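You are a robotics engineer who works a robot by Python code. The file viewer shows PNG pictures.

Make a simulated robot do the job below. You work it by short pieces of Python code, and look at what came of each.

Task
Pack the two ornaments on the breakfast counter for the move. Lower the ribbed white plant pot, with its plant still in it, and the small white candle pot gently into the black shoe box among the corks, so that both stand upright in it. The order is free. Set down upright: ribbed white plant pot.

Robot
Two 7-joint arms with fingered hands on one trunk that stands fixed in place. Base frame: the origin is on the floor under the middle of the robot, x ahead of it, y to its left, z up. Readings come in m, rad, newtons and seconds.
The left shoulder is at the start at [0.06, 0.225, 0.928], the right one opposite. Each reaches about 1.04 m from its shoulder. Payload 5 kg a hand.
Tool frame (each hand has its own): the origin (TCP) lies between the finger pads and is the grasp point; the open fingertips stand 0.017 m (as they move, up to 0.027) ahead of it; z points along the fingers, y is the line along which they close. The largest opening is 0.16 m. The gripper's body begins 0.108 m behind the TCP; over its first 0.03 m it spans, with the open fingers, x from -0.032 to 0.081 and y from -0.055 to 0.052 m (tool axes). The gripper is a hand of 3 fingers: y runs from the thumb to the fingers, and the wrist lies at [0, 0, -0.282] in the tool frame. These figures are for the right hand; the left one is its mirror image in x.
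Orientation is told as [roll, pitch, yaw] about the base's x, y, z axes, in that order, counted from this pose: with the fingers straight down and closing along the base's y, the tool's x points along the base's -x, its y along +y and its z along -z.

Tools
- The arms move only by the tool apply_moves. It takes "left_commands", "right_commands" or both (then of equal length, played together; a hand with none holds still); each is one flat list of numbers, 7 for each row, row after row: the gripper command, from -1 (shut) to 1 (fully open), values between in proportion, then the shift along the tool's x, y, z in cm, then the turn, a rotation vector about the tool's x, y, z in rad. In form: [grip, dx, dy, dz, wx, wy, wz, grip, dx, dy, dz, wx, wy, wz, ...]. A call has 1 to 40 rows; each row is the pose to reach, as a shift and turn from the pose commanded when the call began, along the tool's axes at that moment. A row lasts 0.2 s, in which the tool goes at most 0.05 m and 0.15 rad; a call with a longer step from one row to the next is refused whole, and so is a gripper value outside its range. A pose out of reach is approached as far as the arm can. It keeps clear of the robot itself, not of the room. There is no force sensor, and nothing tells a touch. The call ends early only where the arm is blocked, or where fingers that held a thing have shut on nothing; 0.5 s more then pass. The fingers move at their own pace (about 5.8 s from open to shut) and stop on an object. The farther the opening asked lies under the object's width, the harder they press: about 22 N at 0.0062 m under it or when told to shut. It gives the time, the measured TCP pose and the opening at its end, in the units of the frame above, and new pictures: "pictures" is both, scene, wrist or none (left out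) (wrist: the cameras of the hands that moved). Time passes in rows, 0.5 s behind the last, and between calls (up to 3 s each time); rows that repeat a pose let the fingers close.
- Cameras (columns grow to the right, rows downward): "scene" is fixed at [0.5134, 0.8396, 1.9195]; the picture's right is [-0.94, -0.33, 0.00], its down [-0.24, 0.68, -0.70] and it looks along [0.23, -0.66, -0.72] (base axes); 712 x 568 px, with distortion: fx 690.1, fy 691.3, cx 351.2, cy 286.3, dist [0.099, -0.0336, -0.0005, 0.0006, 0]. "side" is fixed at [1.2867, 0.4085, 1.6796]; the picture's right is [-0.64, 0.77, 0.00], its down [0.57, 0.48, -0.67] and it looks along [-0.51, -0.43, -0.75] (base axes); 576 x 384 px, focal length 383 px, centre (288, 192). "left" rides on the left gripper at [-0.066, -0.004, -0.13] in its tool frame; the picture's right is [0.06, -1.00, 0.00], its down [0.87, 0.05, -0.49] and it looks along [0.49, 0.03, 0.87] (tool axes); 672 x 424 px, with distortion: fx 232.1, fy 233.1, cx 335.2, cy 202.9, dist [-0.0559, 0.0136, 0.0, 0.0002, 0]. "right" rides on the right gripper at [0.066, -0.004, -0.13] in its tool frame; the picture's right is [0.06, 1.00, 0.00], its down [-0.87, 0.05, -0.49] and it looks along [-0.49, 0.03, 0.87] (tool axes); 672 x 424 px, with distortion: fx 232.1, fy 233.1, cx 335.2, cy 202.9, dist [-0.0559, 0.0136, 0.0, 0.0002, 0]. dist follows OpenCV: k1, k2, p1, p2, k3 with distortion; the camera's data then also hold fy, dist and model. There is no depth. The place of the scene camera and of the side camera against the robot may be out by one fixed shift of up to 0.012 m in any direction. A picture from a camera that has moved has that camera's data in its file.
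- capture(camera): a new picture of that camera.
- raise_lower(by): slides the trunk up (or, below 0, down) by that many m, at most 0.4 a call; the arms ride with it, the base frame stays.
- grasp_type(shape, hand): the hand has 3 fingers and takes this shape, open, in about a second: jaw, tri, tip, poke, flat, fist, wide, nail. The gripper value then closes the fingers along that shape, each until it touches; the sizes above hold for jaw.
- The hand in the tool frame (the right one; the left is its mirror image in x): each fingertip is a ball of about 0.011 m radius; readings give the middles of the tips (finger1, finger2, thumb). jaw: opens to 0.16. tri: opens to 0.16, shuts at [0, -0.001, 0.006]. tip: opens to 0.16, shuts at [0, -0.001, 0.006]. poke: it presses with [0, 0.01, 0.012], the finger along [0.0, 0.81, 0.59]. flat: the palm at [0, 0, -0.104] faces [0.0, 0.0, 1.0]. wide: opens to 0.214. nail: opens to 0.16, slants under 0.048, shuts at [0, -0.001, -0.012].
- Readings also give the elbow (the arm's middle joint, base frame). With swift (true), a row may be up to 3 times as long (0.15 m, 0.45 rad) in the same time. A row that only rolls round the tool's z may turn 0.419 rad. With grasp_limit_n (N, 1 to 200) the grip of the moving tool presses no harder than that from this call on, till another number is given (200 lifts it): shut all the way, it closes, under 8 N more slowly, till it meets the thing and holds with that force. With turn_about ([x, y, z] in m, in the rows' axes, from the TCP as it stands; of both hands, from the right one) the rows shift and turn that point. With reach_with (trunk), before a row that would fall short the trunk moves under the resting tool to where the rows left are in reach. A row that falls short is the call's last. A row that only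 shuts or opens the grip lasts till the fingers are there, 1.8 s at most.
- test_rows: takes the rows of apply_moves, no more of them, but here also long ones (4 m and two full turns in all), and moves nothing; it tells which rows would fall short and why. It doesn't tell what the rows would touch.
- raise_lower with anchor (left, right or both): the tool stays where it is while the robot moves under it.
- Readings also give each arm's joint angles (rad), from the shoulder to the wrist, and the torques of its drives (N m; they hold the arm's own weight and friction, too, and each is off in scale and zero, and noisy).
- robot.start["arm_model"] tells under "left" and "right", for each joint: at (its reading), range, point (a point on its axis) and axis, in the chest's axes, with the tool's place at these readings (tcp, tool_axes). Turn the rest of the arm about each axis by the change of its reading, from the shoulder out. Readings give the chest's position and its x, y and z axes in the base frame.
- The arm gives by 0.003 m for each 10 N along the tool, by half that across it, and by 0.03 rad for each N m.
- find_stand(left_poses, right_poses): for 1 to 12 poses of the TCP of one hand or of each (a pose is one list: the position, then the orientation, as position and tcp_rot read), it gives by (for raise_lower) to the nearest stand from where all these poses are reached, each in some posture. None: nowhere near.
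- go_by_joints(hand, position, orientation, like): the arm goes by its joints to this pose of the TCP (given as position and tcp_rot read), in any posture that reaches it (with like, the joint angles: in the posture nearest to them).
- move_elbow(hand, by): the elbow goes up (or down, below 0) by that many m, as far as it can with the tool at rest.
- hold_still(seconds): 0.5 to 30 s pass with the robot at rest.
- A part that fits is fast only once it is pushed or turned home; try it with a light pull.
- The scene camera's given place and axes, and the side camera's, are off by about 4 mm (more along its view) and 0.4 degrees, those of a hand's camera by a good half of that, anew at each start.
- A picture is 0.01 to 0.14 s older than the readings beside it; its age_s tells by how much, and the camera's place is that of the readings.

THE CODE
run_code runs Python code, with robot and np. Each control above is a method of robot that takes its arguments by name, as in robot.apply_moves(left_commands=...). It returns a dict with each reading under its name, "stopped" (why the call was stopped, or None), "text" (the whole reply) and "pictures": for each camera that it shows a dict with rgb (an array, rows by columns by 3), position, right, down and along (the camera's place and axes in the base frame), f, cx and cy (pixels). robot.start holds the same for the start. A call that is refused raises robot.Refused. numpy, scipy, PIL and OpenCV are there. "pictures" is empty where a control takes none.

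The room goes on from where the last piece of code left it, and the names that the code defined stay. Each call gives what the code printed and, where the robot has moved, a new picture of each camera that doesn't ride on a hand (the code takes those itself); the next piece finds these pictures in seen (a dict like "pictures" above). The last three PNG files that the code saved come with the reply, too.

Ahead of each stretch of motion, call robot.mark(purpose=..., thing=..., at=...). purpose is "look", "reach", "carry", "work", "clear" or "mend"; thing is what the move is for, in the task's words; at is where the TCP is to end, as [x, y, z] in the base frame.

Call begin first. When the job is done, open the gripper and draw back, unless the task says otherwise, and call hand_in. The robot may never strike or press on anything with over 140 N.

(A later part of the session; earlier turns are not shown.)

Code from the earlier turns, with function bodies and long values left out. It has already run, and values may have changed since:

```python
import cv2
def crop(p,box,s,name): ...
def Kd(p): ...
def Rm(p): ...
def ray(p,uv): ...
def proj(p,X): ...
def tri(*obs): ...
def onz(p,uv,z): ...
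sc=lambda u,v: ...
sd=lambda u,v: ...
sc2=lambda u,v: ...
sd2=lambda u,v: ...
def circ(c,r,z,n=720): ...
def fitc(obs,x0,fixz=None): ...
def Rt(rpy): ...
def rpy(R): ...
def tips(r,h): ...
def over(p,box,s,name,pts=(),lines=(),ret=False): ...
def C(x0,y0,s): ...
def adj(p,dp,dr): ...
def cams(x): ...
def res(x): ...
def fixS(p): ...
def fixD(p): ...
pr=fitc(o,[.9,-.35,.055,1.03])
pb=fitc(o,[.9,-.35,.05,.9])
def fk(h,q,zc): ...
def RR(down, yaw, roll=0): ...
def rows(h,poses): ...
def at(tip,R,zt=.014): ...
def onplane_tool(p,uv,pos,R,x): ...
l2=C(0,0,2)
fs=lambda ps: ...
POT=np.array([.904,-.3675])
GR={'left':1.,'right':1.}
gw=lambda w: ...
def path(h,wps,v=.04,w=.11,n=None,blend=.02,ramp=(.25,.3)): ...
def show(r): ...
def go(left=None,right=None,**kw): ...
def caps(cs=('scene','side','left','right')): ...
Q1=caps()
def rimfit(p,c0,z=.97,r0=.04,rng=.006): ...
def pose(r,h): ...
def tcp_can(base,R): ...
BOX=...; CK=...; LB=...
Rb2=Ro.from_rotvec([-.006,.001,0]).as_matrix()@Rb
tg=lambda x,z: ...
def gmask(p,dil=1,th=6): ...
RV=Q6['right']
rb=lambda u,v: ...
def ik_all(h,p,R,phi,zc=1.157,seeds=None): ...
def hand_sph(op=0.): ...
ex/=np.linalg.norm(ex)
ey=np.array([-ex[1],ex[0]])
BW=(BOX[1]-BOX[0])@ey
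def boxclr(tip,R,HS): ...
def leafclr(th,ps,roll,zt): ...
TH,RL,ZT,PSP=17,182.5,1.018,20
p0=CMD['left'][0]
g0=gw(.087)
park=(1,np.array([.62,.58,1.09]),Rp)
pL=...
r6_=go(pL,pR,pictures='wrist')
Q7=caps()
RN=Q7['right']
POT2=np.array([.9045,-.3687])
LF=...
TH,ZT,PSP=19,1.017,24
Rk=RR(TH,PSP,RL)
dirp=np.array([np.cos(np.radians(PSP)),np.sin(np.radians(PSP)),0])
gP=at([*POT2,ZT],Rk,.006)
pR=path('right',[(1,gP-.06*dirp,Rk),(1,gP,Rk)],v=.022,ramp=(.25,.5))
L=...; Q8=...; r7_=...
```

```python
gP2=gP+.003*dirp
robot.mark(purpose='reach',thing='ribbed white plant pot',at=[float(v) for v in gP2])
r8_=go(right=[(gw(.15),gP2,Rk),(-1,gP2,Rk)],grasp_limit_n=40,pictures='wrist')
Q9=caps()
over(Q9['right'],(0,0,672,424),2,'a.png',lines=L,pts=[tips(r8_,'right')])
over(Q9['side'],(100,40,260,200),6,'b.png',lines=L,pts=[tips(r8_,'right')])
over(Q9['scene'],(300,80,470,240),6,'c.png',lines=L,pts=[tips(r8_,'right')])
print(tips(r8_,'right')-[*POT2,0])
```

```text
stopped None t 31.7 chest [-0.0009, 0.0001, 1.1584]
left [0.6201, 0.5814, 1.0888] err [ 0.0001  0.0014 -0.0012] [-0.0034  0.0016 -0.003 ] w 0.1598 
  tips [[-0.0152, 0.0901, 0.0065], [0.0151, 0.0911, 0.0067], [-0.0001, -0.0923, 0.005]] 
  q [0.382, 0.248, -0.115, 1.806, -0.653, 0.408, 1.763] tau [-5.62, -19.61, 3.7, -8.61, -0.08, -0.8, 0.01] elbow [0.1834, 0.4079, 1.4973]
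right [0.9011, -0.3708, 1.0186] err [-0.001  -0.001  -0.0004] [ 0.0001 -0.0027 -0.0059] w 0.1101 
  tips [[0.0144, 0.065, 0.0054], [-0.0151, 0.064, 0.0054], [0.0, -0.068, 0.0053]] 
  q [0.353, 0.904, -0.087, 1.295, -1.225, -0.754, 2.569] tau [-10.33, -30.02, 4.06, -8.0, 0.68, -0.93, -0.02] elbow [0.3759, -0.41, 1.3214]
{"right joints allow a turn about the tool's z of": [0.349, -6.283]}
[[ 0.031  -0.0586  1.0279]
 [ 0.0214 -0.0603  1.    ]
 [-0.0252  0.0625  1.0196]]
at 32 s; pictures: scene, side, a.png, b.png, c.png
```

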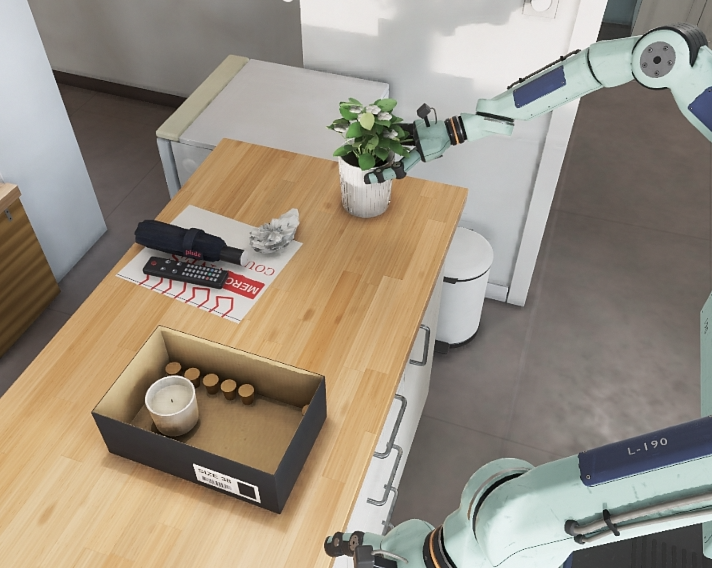

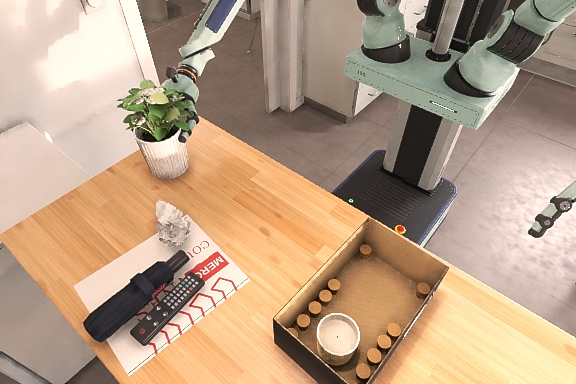

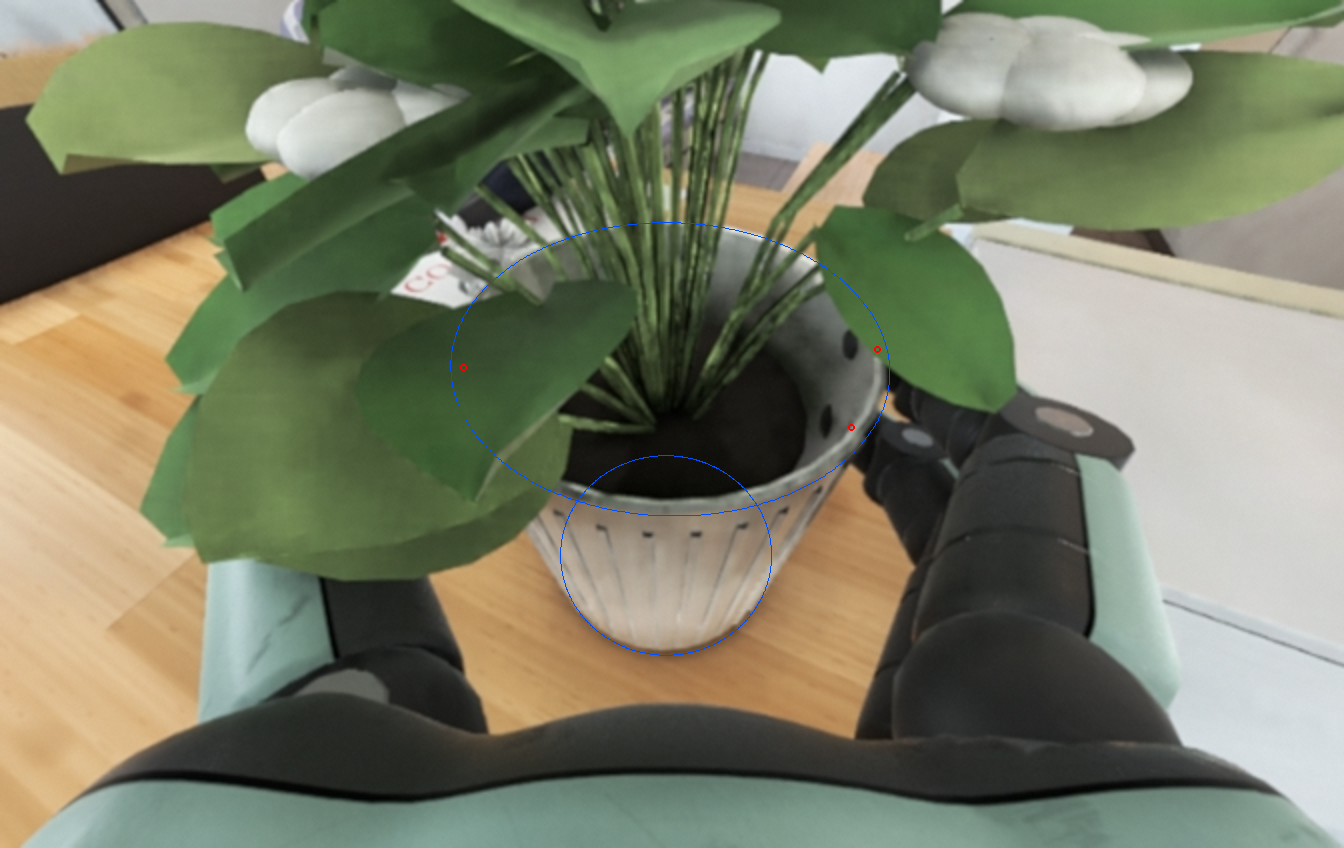

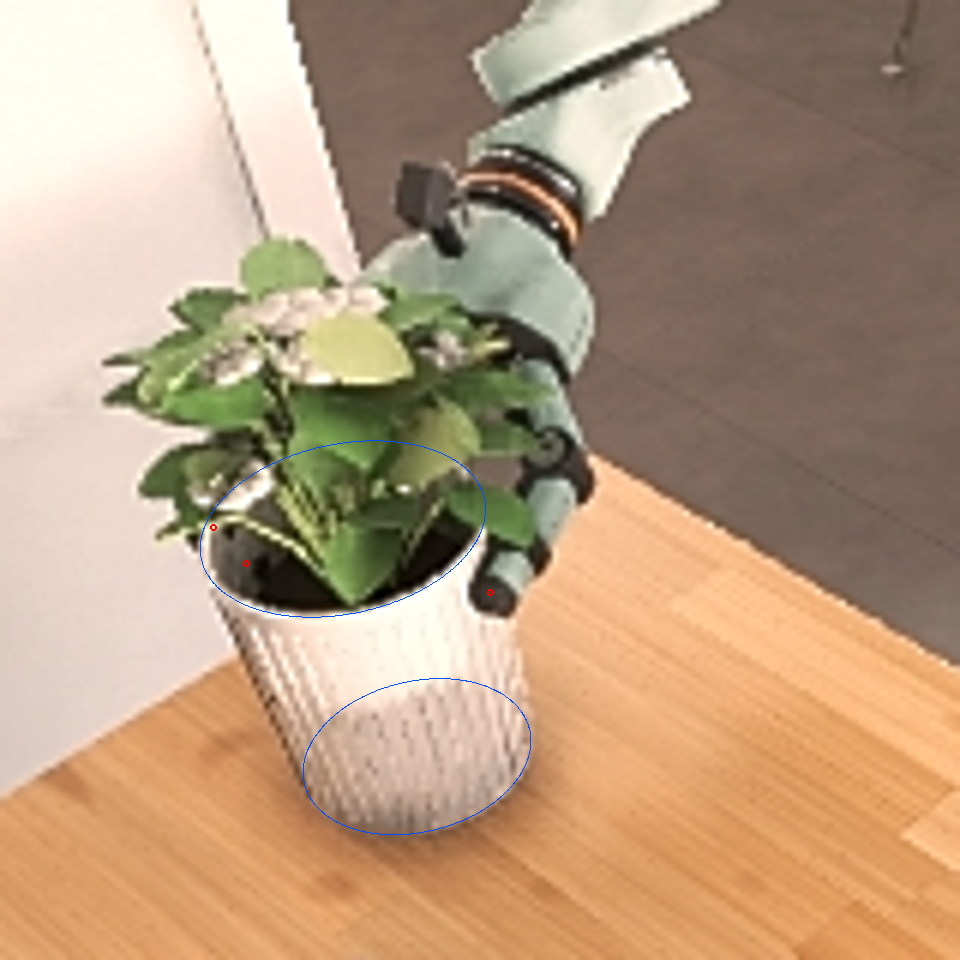

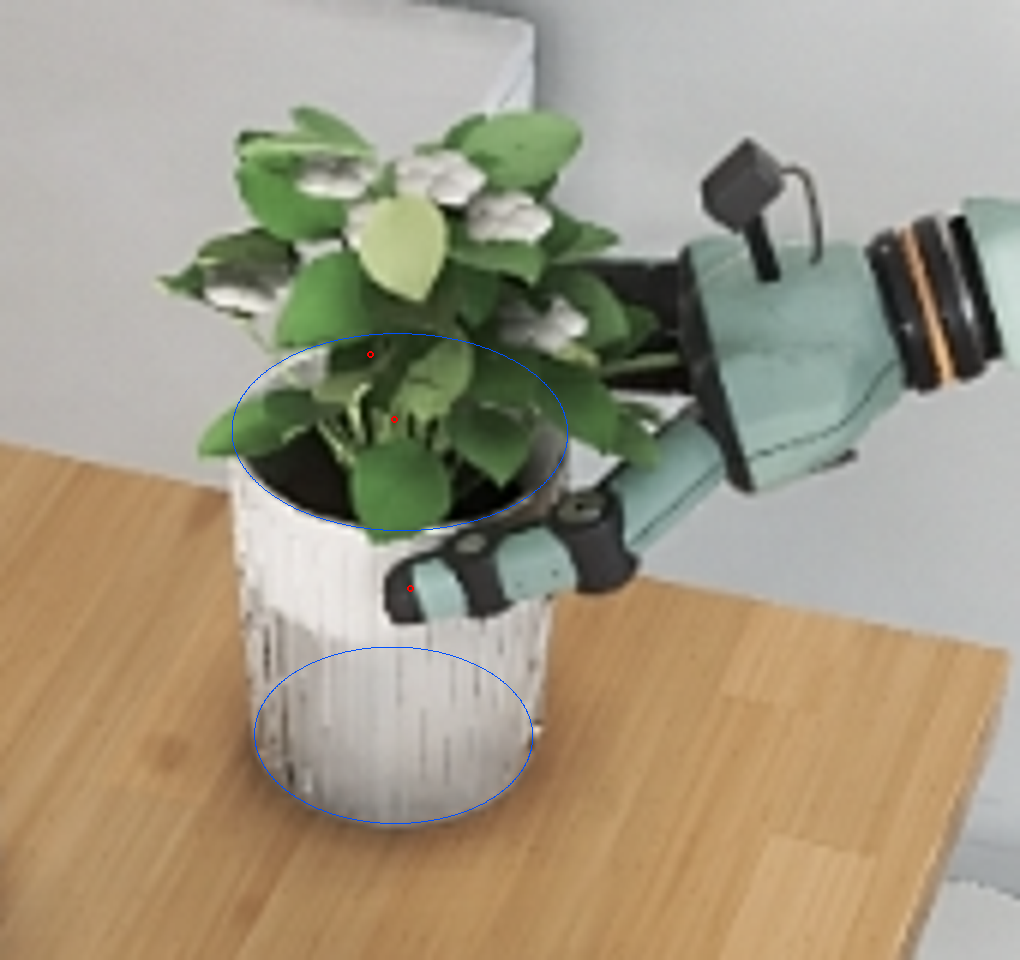

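```python
pg,Rg=pose(r8_,'right')
pot_t=Rg.T@(np.array([*POT2,.90])-pg);upp_t=Rg.T@np.array([0,0,1.]);print(pot_t,upp_t)
Rq=RR(TH,10,RL)
robot.mark(purpose='carry',thing='ribbed white plant pot',at=[float(v) for v in np.array([.88,.308,.9045])-Rq@pot_t])
r9_=go(right=path('right',[(-1,gP2+[0,.004,.04],Rk)],n=5),pictures='wrist')
Q10=caps()
def potL(r):
    p,R=pose(r,'right');b=p+R@pot_t;u=R@upp_t;print('base',b,'up',u);t=b+.14*u
    return [circ(t,.061,t[2]),circ(b,.054,b[2])]
L=potL(r9_)
over(Q10['right'],(0,0,672,424),2,'a.png',lines=L,pts=[tips(r9_,'right')])
over(Q10['side'],(90,30,250,190),6,'b.png',lines=L,pts=[tips(r9_,'right')])
over(Q10['scene'],(300,70,470,230),6,'c.png',lines=L,pts=[tips(r9_,'right')])
def shift(a,b,box):
    x0,y0,x1,y1=box;g=lambda p:cv2.cvtColor(p['rgb'],cv2.COLOR_RGB2GRAY)
    m=cv2.matchTemplate(cv2.resize(g(b)[y0-15:y1+15,x0-15:x1+15],None,fx=4,fy=4,interpolation=cv2.INTER_CUBIC),cv2.resize(g(a)[y0:y1,x0:x1],None,fx=4,fy=4,interpolation=cv2.INTER_CUBIC),cv2.TM_CCOEFF_NORMED)
    _,v,_,l=cv2.minMaxLoc(m);return (l[0]/4-15,l[1]/4-15,round(v,2))
BX=[(295,235,400,280),(460,16,590,70),(310,140,380,215)]
print([shift(Q9['right'],Q10['right'],b) for b in BX])
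```

```text
[-0.1109  0.0042  0.0421] [ 0.9455 -0.0403 -0.3232]
stopped None t 33.1 chest [-0.0006, -0.0001, 1.1584]
left [0.6204, 0.5811, 1.0888] err [ 0.0004  0.0011 -0.0012] [-0.0034  0.0016 -0.003 ] w 0.1598 
  tips [[-0.0152, 0.0901, 0.0065], [0.0151, 0.0911, 0.0067], [-0.0001, -0.0923, 0.005]] 
  q [0.382, 0.248, -0.115, 1.806, -0.653, 0.408, 1.763] tau [-5.74, -19.65, 3.61, -8.69, -0.15, -0.83, 0.01] elbow [0.1834, 0.4079, 1.4973]
right [0.901, -0.3679, 1.0588] err [-0.0011 -0.0021 -0.0002] [ 0.0008 -0.0014 -0.002 ] w 0.1098 
  tips [[0.0144, 0.065, 0.0054], [-0.0151, 0.064, 0.0054], [0.0, -0.068, 0.0053]] 
  q [0.321, 0.84, -0.098, 1.309, -1.288, -0.731, 2.649] tau [-11.67, -33.31, 5.35, -11.55, 1.36, -1.53, 0.06] elbow [0.3657, -0.4057, 1.3461]
{"right joints allow a turn about the tool's z of": [0.349, -6.283]}
base [ 0.9042 -0.3657  0.9402] up [ 0.0012 -0.0007  1.    ]
[(0.25, 0.0, 0.99), (-0.5, 0.5, 0.99), (0.0, 0.25, 0.96)]
at 33 s; pictures: scene, side, a.png, b.png, c.png
```

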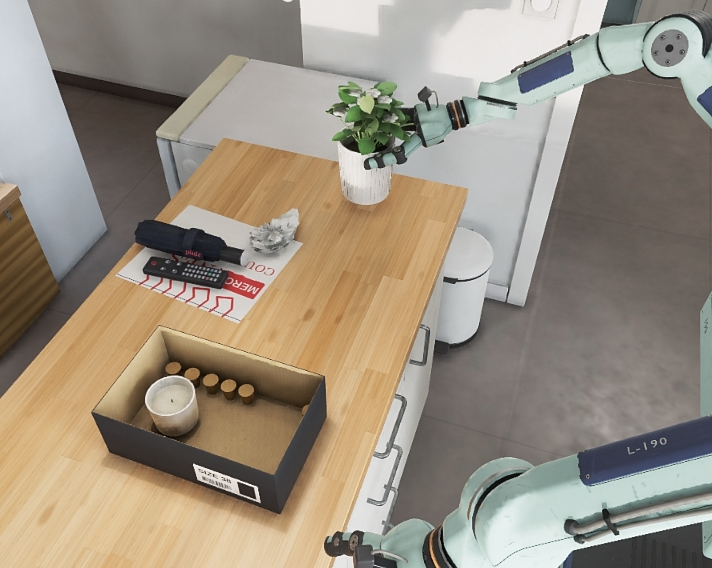

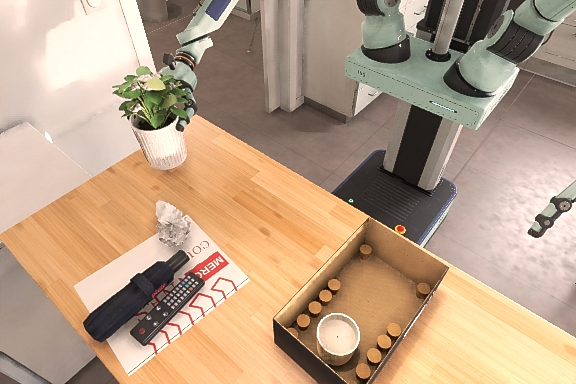

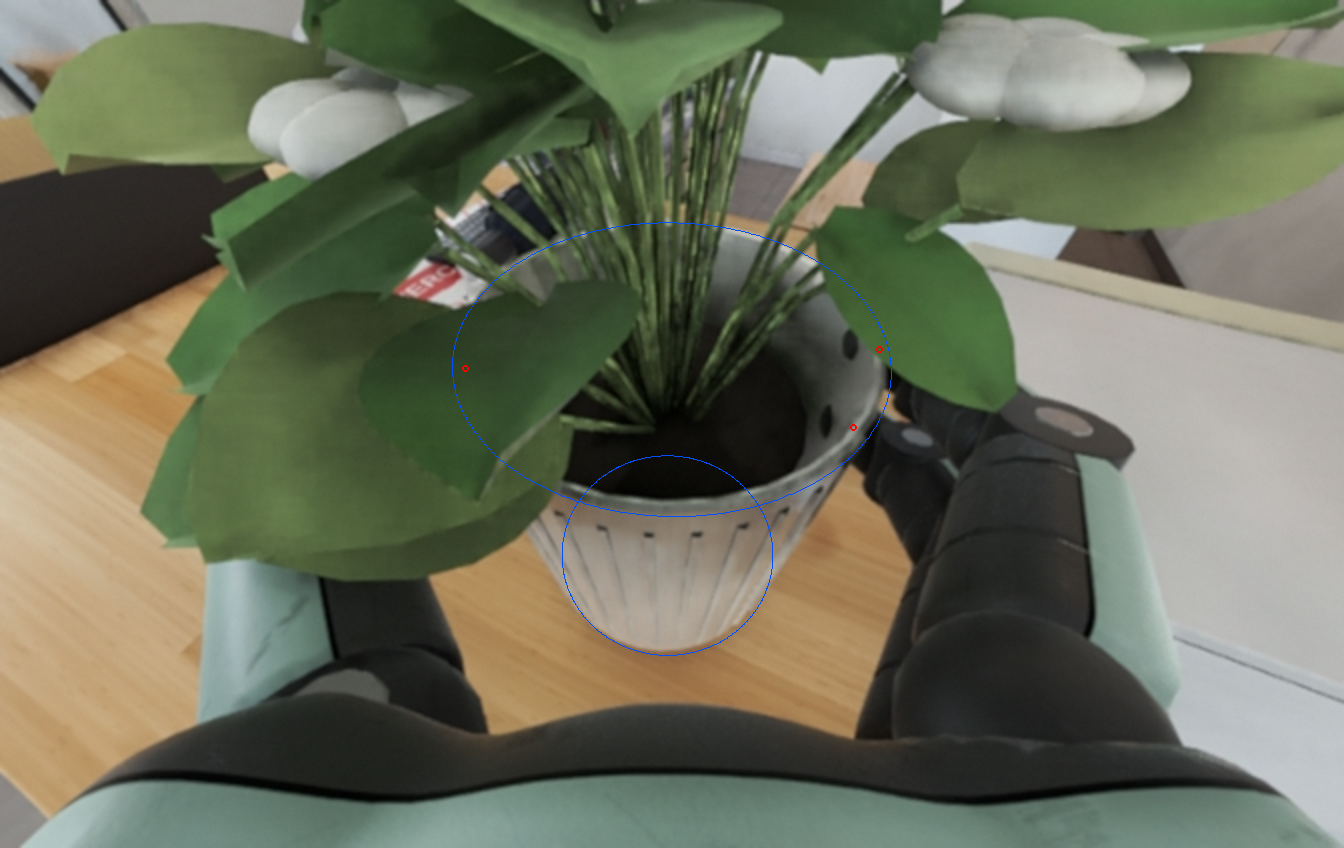

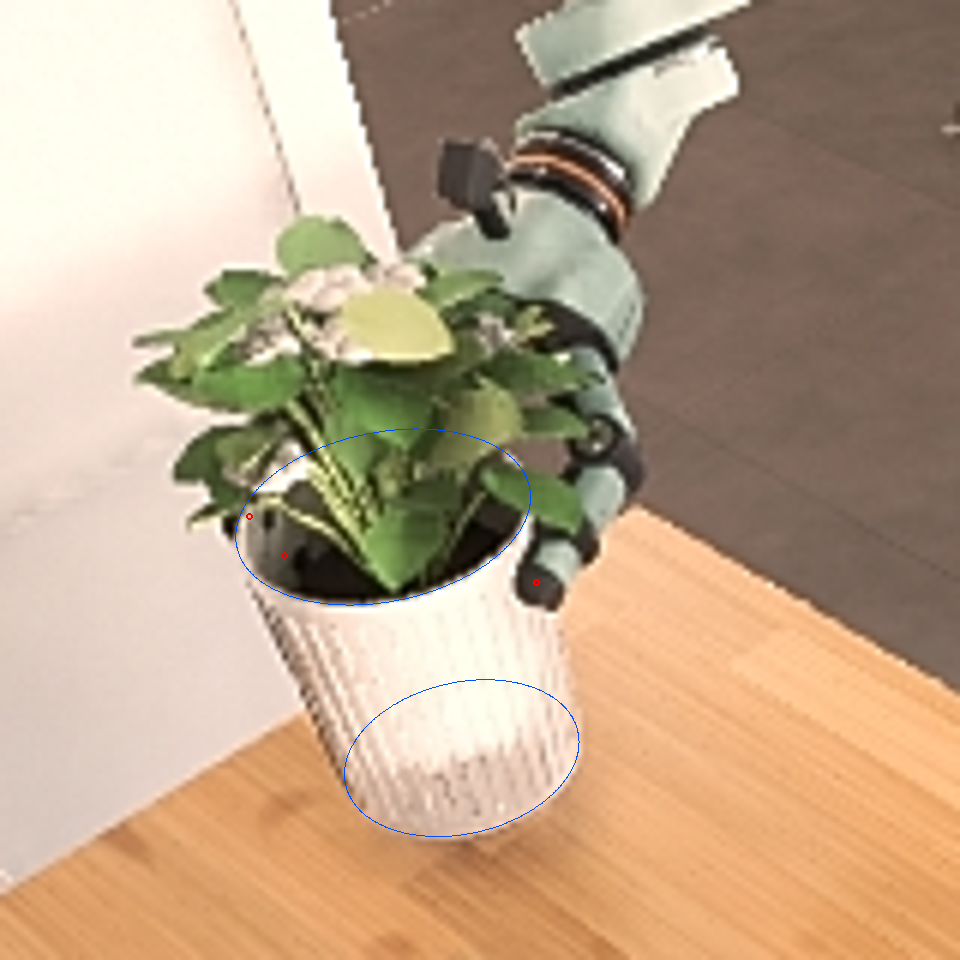

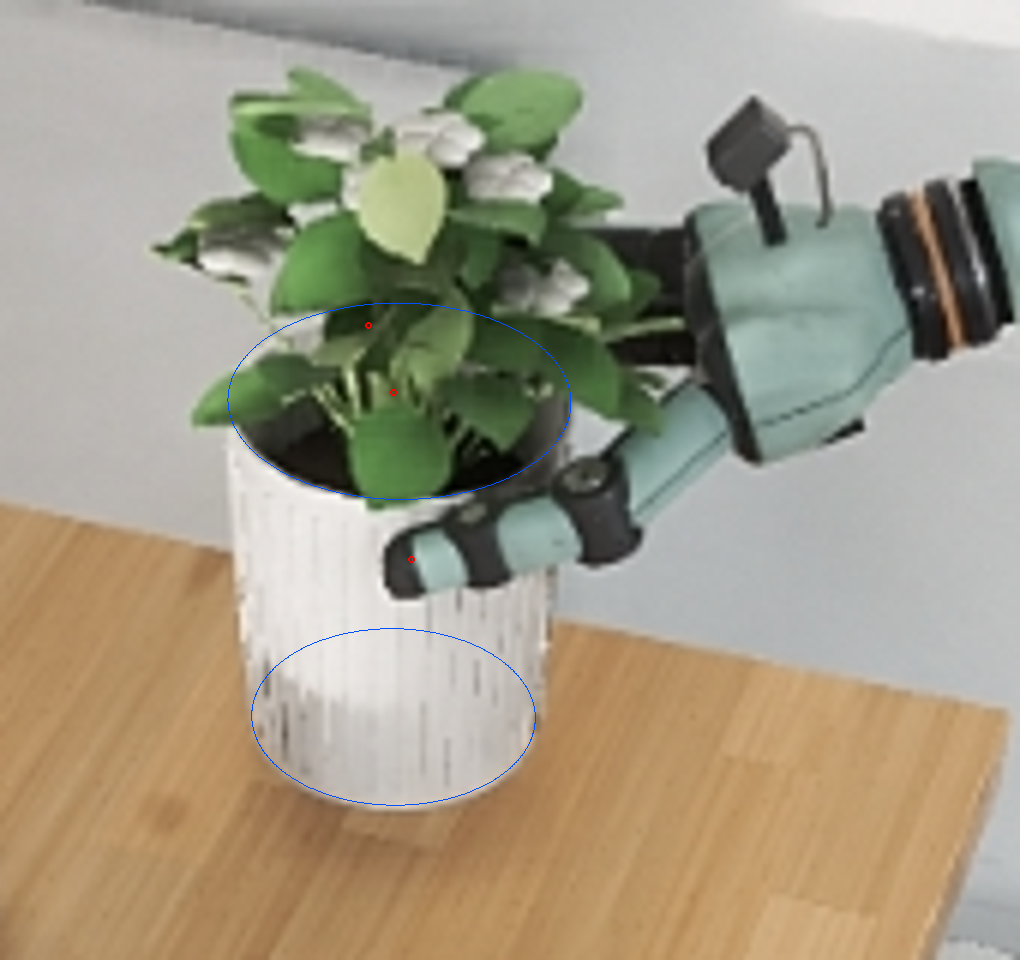

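```python
pg9,Rg9=pose(r9_,'right')
print('finger PIP',onplane_tool(Q10['right'],l2(1064,421),pg9,Rg9,.029),'outer',onplane_tool(Q10['right'],l2(1134,443),pg9,Rg9,.028))
print('open PIP',onplane_tool(Q8['right'],l2(1051,418),*pose(r7_,'right'),.029),'DIP',onplane_tool(RN,l2(998,348),*pose(r6_,'right'),.028))
print('lower DIP',onplane_tool(Q10['right'],l2(915,436),pg9,Rg9,-.002))
s6,d6=C(300,70,6),C(90,30,6)
X,e=tri((Q10['scene'],s6(586,476)),(Q10['side'],d6(598,438)));print('thumb PIP',Rg9.T@(X-pg9),e)
print('thumb DIP',onplane_tool(Q10['scene'],s6(474,513),pg9,Rg9,.014),onplane_tool(Q10['scene'],s6(586,476),pg9,Rg9,.017))
def hand2(op):
    out=[]
    ch=[[(x,.0645+op,.0054,.011),(x,.073+op*.45,-.021,.012),(x,.0705,-.060,.0135),(x,.034,-.113,.0145)] for x in(.015,-.015)]
    ch.append([(0,-.068-op,.0053,.012),(0,-.073-op*.45,-.021,.013),(0,-.076,-.059,.015),(0,-.034,-.113,.016)])
    for c in ch:
        c=np.array(c)
        for a,b in zip(c,c[1:]): out+=[a+(b-a)*t for t in np.linspace(0,1,12)]
        for k in(1,2):
            for t in np.linspace(0,6.28,16): out.append([c[k,0]-c[k,3],c[k,1]+(c[k,3]-.002)*np.cos(t),c[k,2]+(c[k,3]-.002)*np.sin(t),.001])
    for y in np.linspace(-.044,.042,9):
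        for z in(-.118,-.135): out.append([-.023,y,z,.011])
    return np.array(out)
def clr2(base,R,HS):
    X=np.array(base)-R@pot_t+HS[:,:3]@R.T;Y=np.c_[(X[:,:2]-BOX[0])@ex,(X[:,:2]-BOX[0])@ey,X[:,2]];o=[]
    for lo,hi in[((0,0,.9),(.003,BW,1.0165)),((0,0,.9),(.307,.003,1.0165)),((0,BW-.003,.9),(.307,BW,1.0165))]:
        o.append((np.linalg.norm(np.maximum(np.maximum(lo-Y,Y-hi),0),axis=1)-HS[:,3]).min())
    o.append(min(np.linalg.norm(np.array(CK)-base[:2],axis=1))-.0135-.058)
    return np.array(o)
H2=hand2(.008)
for ps in range(4,22,2):
    R_=RR(TH,ps,RL);best=None
    for xp in np.arange(.866,.9,.002):
        for yp in np.arange(.302,.32,.001):
            b=np.array([xp,yp,.9042]);dd=np.linalg.norm(b-R_@pot_t-R_[:,2]*.2817+[0,0,.125]-[.06,-.2248,1.158])
            if dd>.749: continue
            c=clr2(b,R_,H2);sc_=min(*c[:3],c[3]-.002)
            if best is None or sc_>best[0]: best=(sc_,xp,yp,c,dd)
    if best: print(ps,'%.4f x %.3f y %.3f'%best[:3],best[3],round(best[4],3))
```

```text
finger PIP [ 0.029   0.0685 -0.0621] outer [ 0.028   0.0786 -0.0669]
open PIP [ 0.029   0.0645 -0.0626] DIP [ 0.028   0.0807 -0.0246]
lower DIP [-0.002   0.0706 -0.0194]
thumb PIP [ 0.0145 -0.0763 -0.0615] [0.0004, 0.0004]
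thumb DIP [ 0.014  -0.0747 -0.0214] [ 0.017  -0.0797 -0.0619]
4 0.0015 x 0.870 y 0.306 [0.002  0.0015 0.003  0.0197] 0.749
6 0.0018 x 0.876 y 0.307 [0.0045 0.0018 0.0022 0.0151] 0.748
8 0.0016 x 0.878 y 0.308 [0.0058 0.0017 0.0016 0.0131] 0.745
10 0.0009 x 0.886 y 0.309 [0.0089 0.001  0.0009 0.0077] 0.746
12 0.0003 x 0.894 y 0.310 [0.0104 0.0004 0.0003 0.0028] 0.748
14 -0.0002 x 0.870 y 0.312 [ 0.0056 -0.0002 -0.0002  0.0152] 0.727
16 -0.0006 x 0.878 y 0.313 [ 0.0087 -0.0006 -0.0006  0.0092] 0.73
18 -0.0010 x 0.886 y 0.314 [ 0.0104 -0.001  -0.001   0.0036] 0.733
20 -0.0010 x 0.866 y 0.313 [ 0.0069 -0.001   0.0009  0.0156] 0.714
at 33 s; pictures: none, as the robot has not moved
```

```python
def tp_(b,ps): 
    R_=RR(TH,ps,RL);return (-1,np.array(b)-R_@pot_t,R_)
pR=path('right',[tp_([.895,-.27,1.005],23),tp_([.875,.03,1.05],16),tp_([.874,.22,1.048],10),tp_([.875,.3075,1.032],7)],v=.036,blend=.035,ramp=(.25,.35))
t1=robot.test_rows(right_commands=rows('right',pR+[tp_([.876,.3075,.904],7)]))['text'];print(len(pR),t1)
if 'every' in t1:
    robot.mark(purpose='carry',thing='ribbed white plant pot',at=[float(v) for v in tp_([.876,.3075,.904],7)[1]])
    r10_=go(right=pR,pictures='wrist')
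    Q11=caps();L=potL(r10_)+LB
    over(Q11['right'],(0,0,672,424),2,'a.png',lines=L,pts=[tips(r10_,'right')])
    over(Q11['side'],(260,150,500,384),5,'b.png',lines=L,pts=[tips(r10_,'right')])
    over(Q11['scene'],(80,220,400,530),4,'c.png',lines=L,pts=[tips(r10_,'right')])
    print([shift(Q9['right'],Q11['right'],b) for b in BX])
```

```text
25 every row is in reach
right fingertips at the last pose, as now bent (base frame): [[0.89, 0.242, 1.033], [0.88, 0.243, 1.005], [0.87, 0.374, 1.025]]
stopped None t 38.7 chest [-0.0005, 0.0005, 1.1586]
left [0.6207, 0.5812, 1.088] err [ 0.0007  0.0012 -0.002 ] [-0.0034  0.0016 -0.003 ] w 0.1598 
  tips [[-0.0152, 0.0901, 0.0065], [0.0151, 0.0911, 0.0067], [-0.0001, -0.0923, 0.005]] 
  q [0.382, 0.248, -0.115, 1.806, -0.653, 0.408, 1.763] tau [-5.86, -19.61, 3.3, -8.52, -0.15, -0.82, 0.02] elbow [0.1834, 0.4079, 1.4973]
right [0.8709, 0.307, 1.1514] err [-0.0005  0.0006  0.0008] [ 0.001   0.0034 -0.0056] w 0.1097 
  tips [[0.0144, 0.065, 0.0054], [-0.0151, 0.064, 0.0054], [0.0, -0.068, 0.0053]] 
  q [-1.021, 1.696, -1.566, 0.595, 0.504, 0.559, 2.192] tau [-9.06, -37.83, -10.53, -2.43, -1.05, -2.38, -0.02] elbow [0.3032, 0.0925, 1.2189]
{"right joints allow a turn about the tool's z of": [0.873, -5.76]}
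base [0.8741 0.3082 1.0328] up [ 0.006  -0.0017  1.    ]
[(0.25, 0.25, 0.88), (-0.75, -0.25, 0.9), (0.25, -0.75, 0.66)]
at 39 s; pictures: scene, side, a.png, b.png, c.png
```

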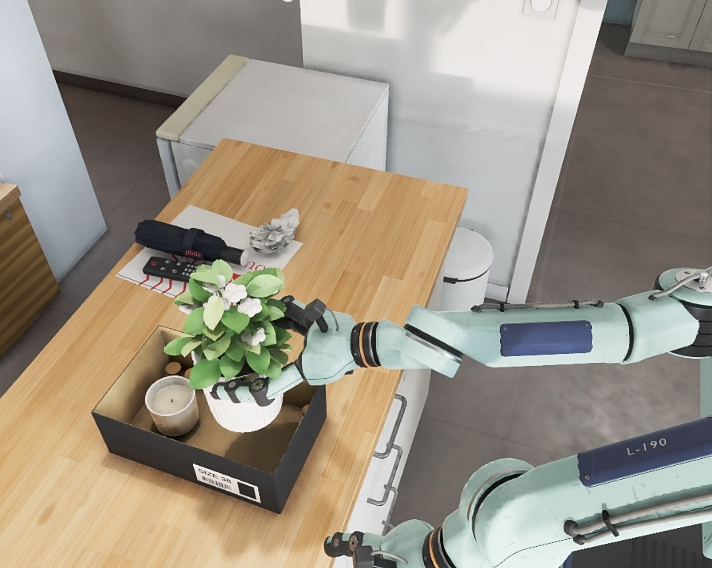

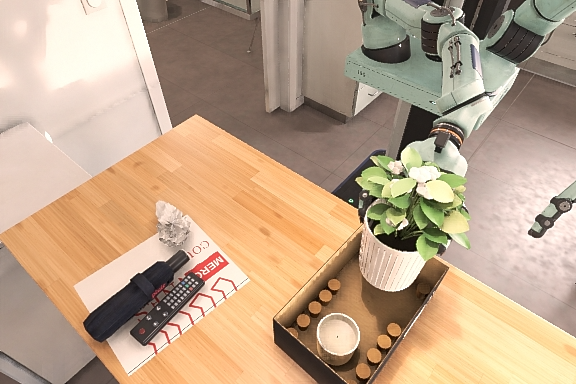

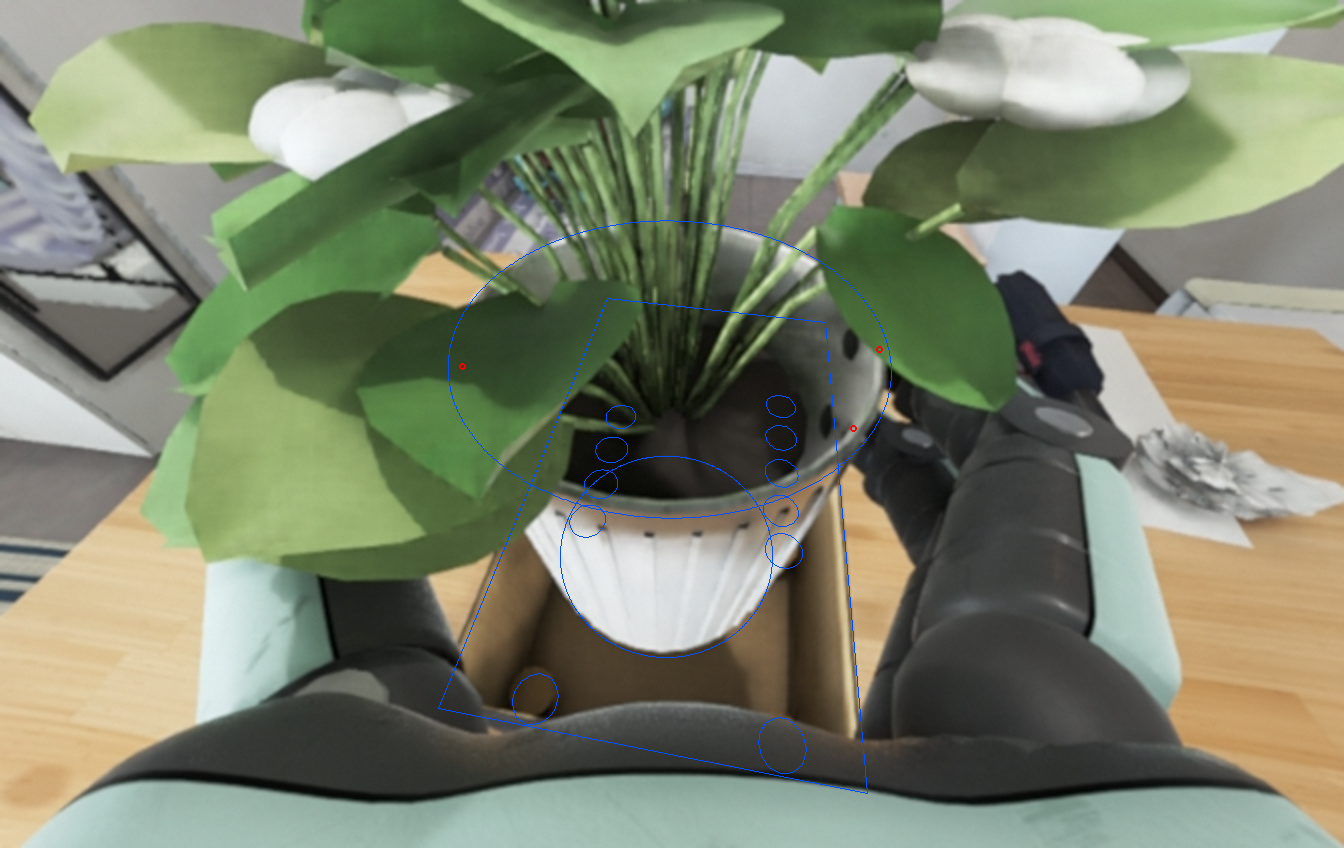

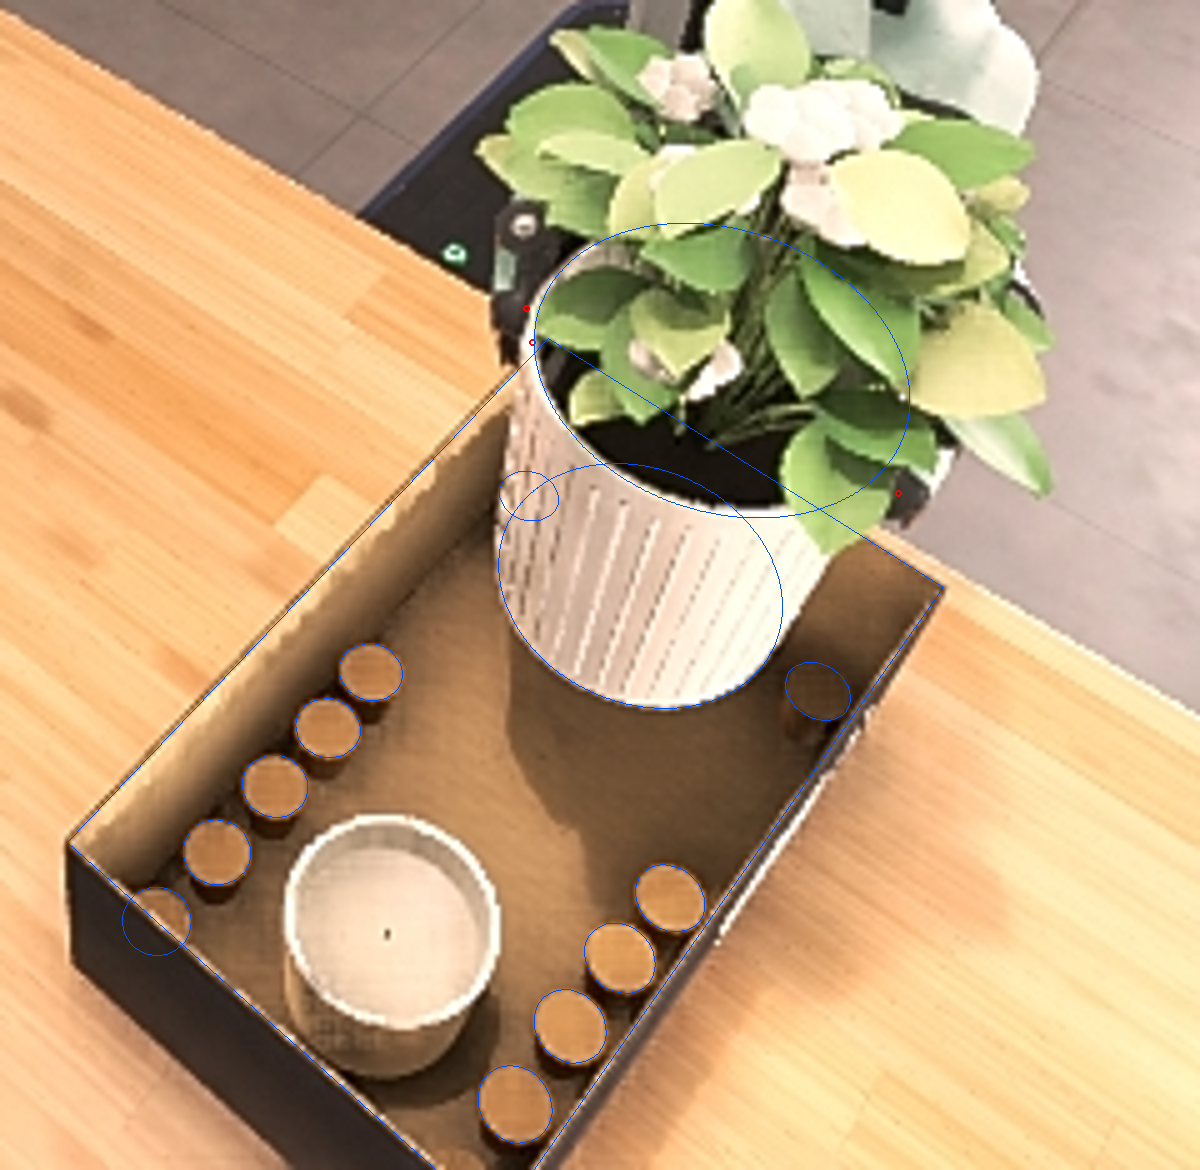

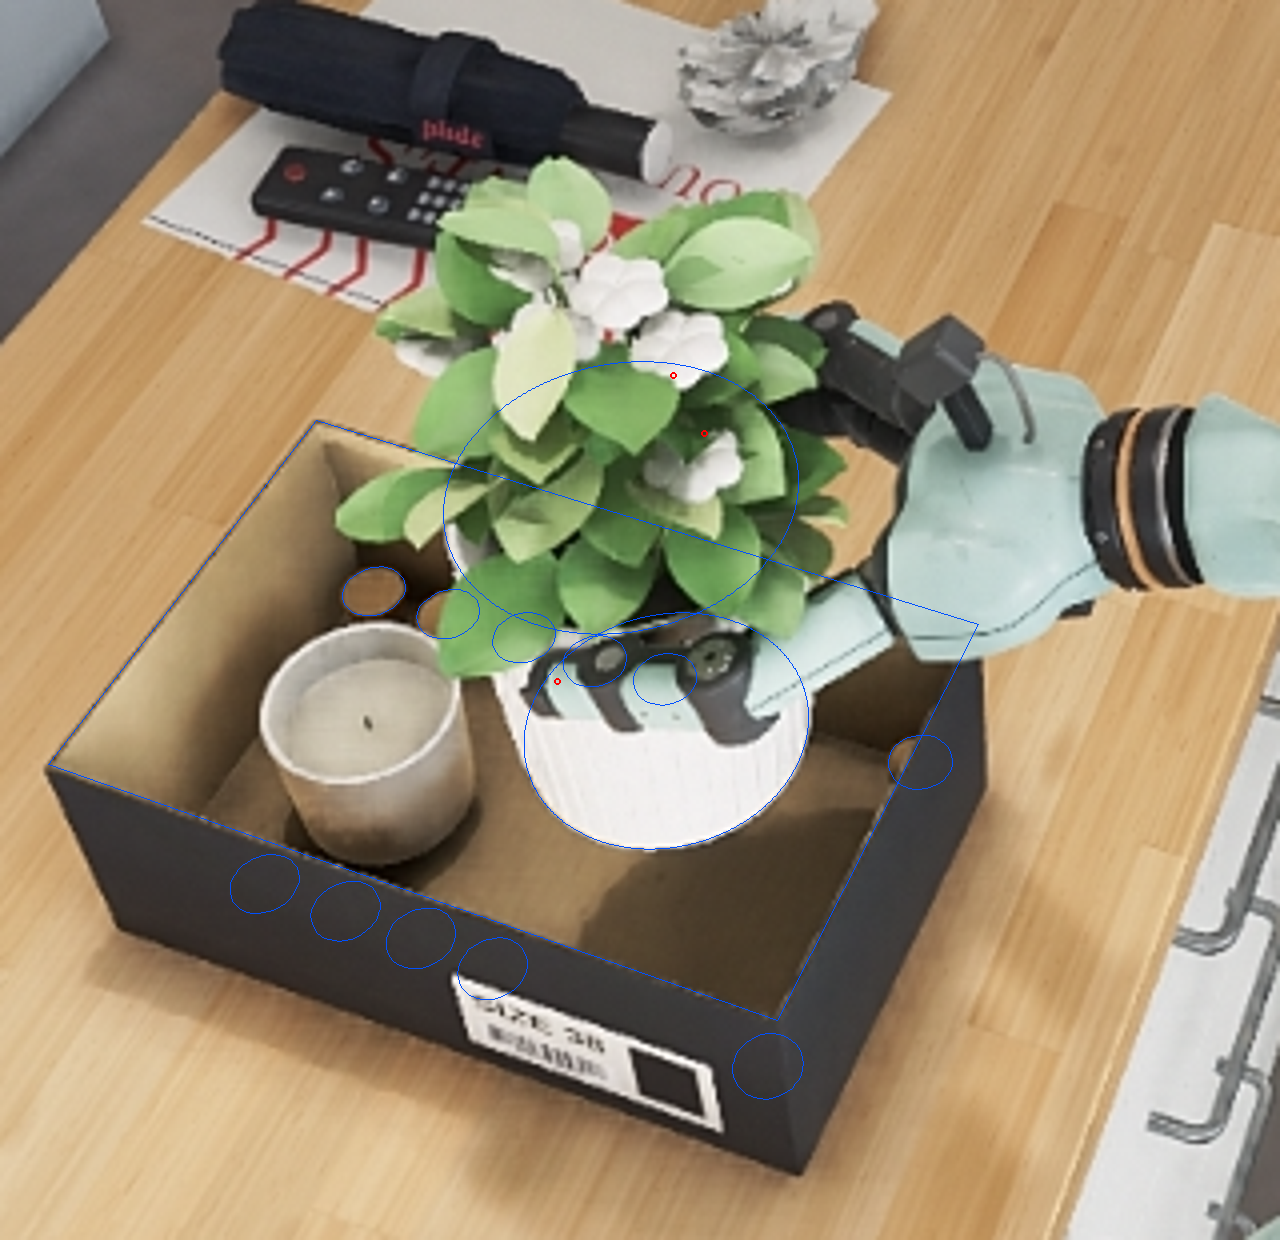

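```python
pR=path('right',[tp_([.8765,.3088,.929],7)],v=.018,ramp=(.3,.45))
t1=robot.test_rows(right_commands=rows('right',pR+[tp_([.877,.310,.903],7)]))['text'];print(len(pR),t1)
if 'every' in t1:
    robot.mark(purpose='carry',thing='ribbed white plant pot',at=[float(v) for v in tp_([.8765,.3088,.904],7)[1]])
    r11_=go(right=pR,pictures='wrist')
    Q12=caps();L=potL(r11_)+LB
    edge=[np.linspace([*BOX[i],1.0165],[*BOX[i+1],1.0165],30) for i in range(4)]
    over(Q12['right'],(0,0,672,424),2,'a.png',lines=L[:2]+edge)
    over(Q12['side'],(290,170,470,384),6,'b.png',lines=L[:2],pts=[tips(r11_,'right')])
    over(Q12['scene'],(130,270,400,530),5,'c.png',lines=L[:2],pts=[tips(r11_,'right')])
    print([shift(Q11['right'],Q12['right'],b) for b in BX])
```

```text
8 every row is in reach
right fingertips at the last pose, as now bent (base frame): [[0.891, 0.244, 1.032], [0.881, 0.245, 1.004], [0.871, 0.376, 1.024]]
stopped None t 41.4 chest [-0.0005, 0.0005, 1.1586]
left [0.6206, 0.5813, 1.0879] err [ 0.0006  0.0013 -0.0021] [-0.0043  0.0034 -0.003 ] w 0.1598 
  tips [[-0.0152, 0.0901, 0.0065], [0.0151, 0.0911, 0.0067], [-0.0001, -0.0923, 0.005]] 
  q [0.382, 0.248, -0.115, 1.806, -0.653, 0.407, 1.763] tau [-6.19, -19.61, 3.44, -8.57, -0.11, -0.85, 0.0] elbow [0.1834, 0.4079, 1.4973]
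right [0.8728, 0.3075, 1.0482] err [-0.0001 -0.0002  0.0006] [ 0.0027  0.0034 -0.0029] w 0.1097 
  tips [[0.0144, 0.065, 0.0054], [-0.0151, 0.064, 0.0054], [0.0, -0.068, 0.0053]] 
  q [-1.011, 1.845, -1.599, 0.637, 0.531, 0.44, 2.353] tau [-9.8, -38.6, -11.62, -2.0, -1.0, -2.05, 0.06] elbow [0.2971, 0.1004, 1.1622]
{"right joints allow a turn about the tool's z of": [0.873, -6.109]}
base [0.876  0.3089 0.9296] up [ 0.0059 -0.0034  1.    ]
[(0.0, 0.0, 0.97), (0.0, 0.25, 1.0), (0.0, 0.0, 0.98)]
at 41 s; pictures: scene, side, a.png, b.png, c.png
```

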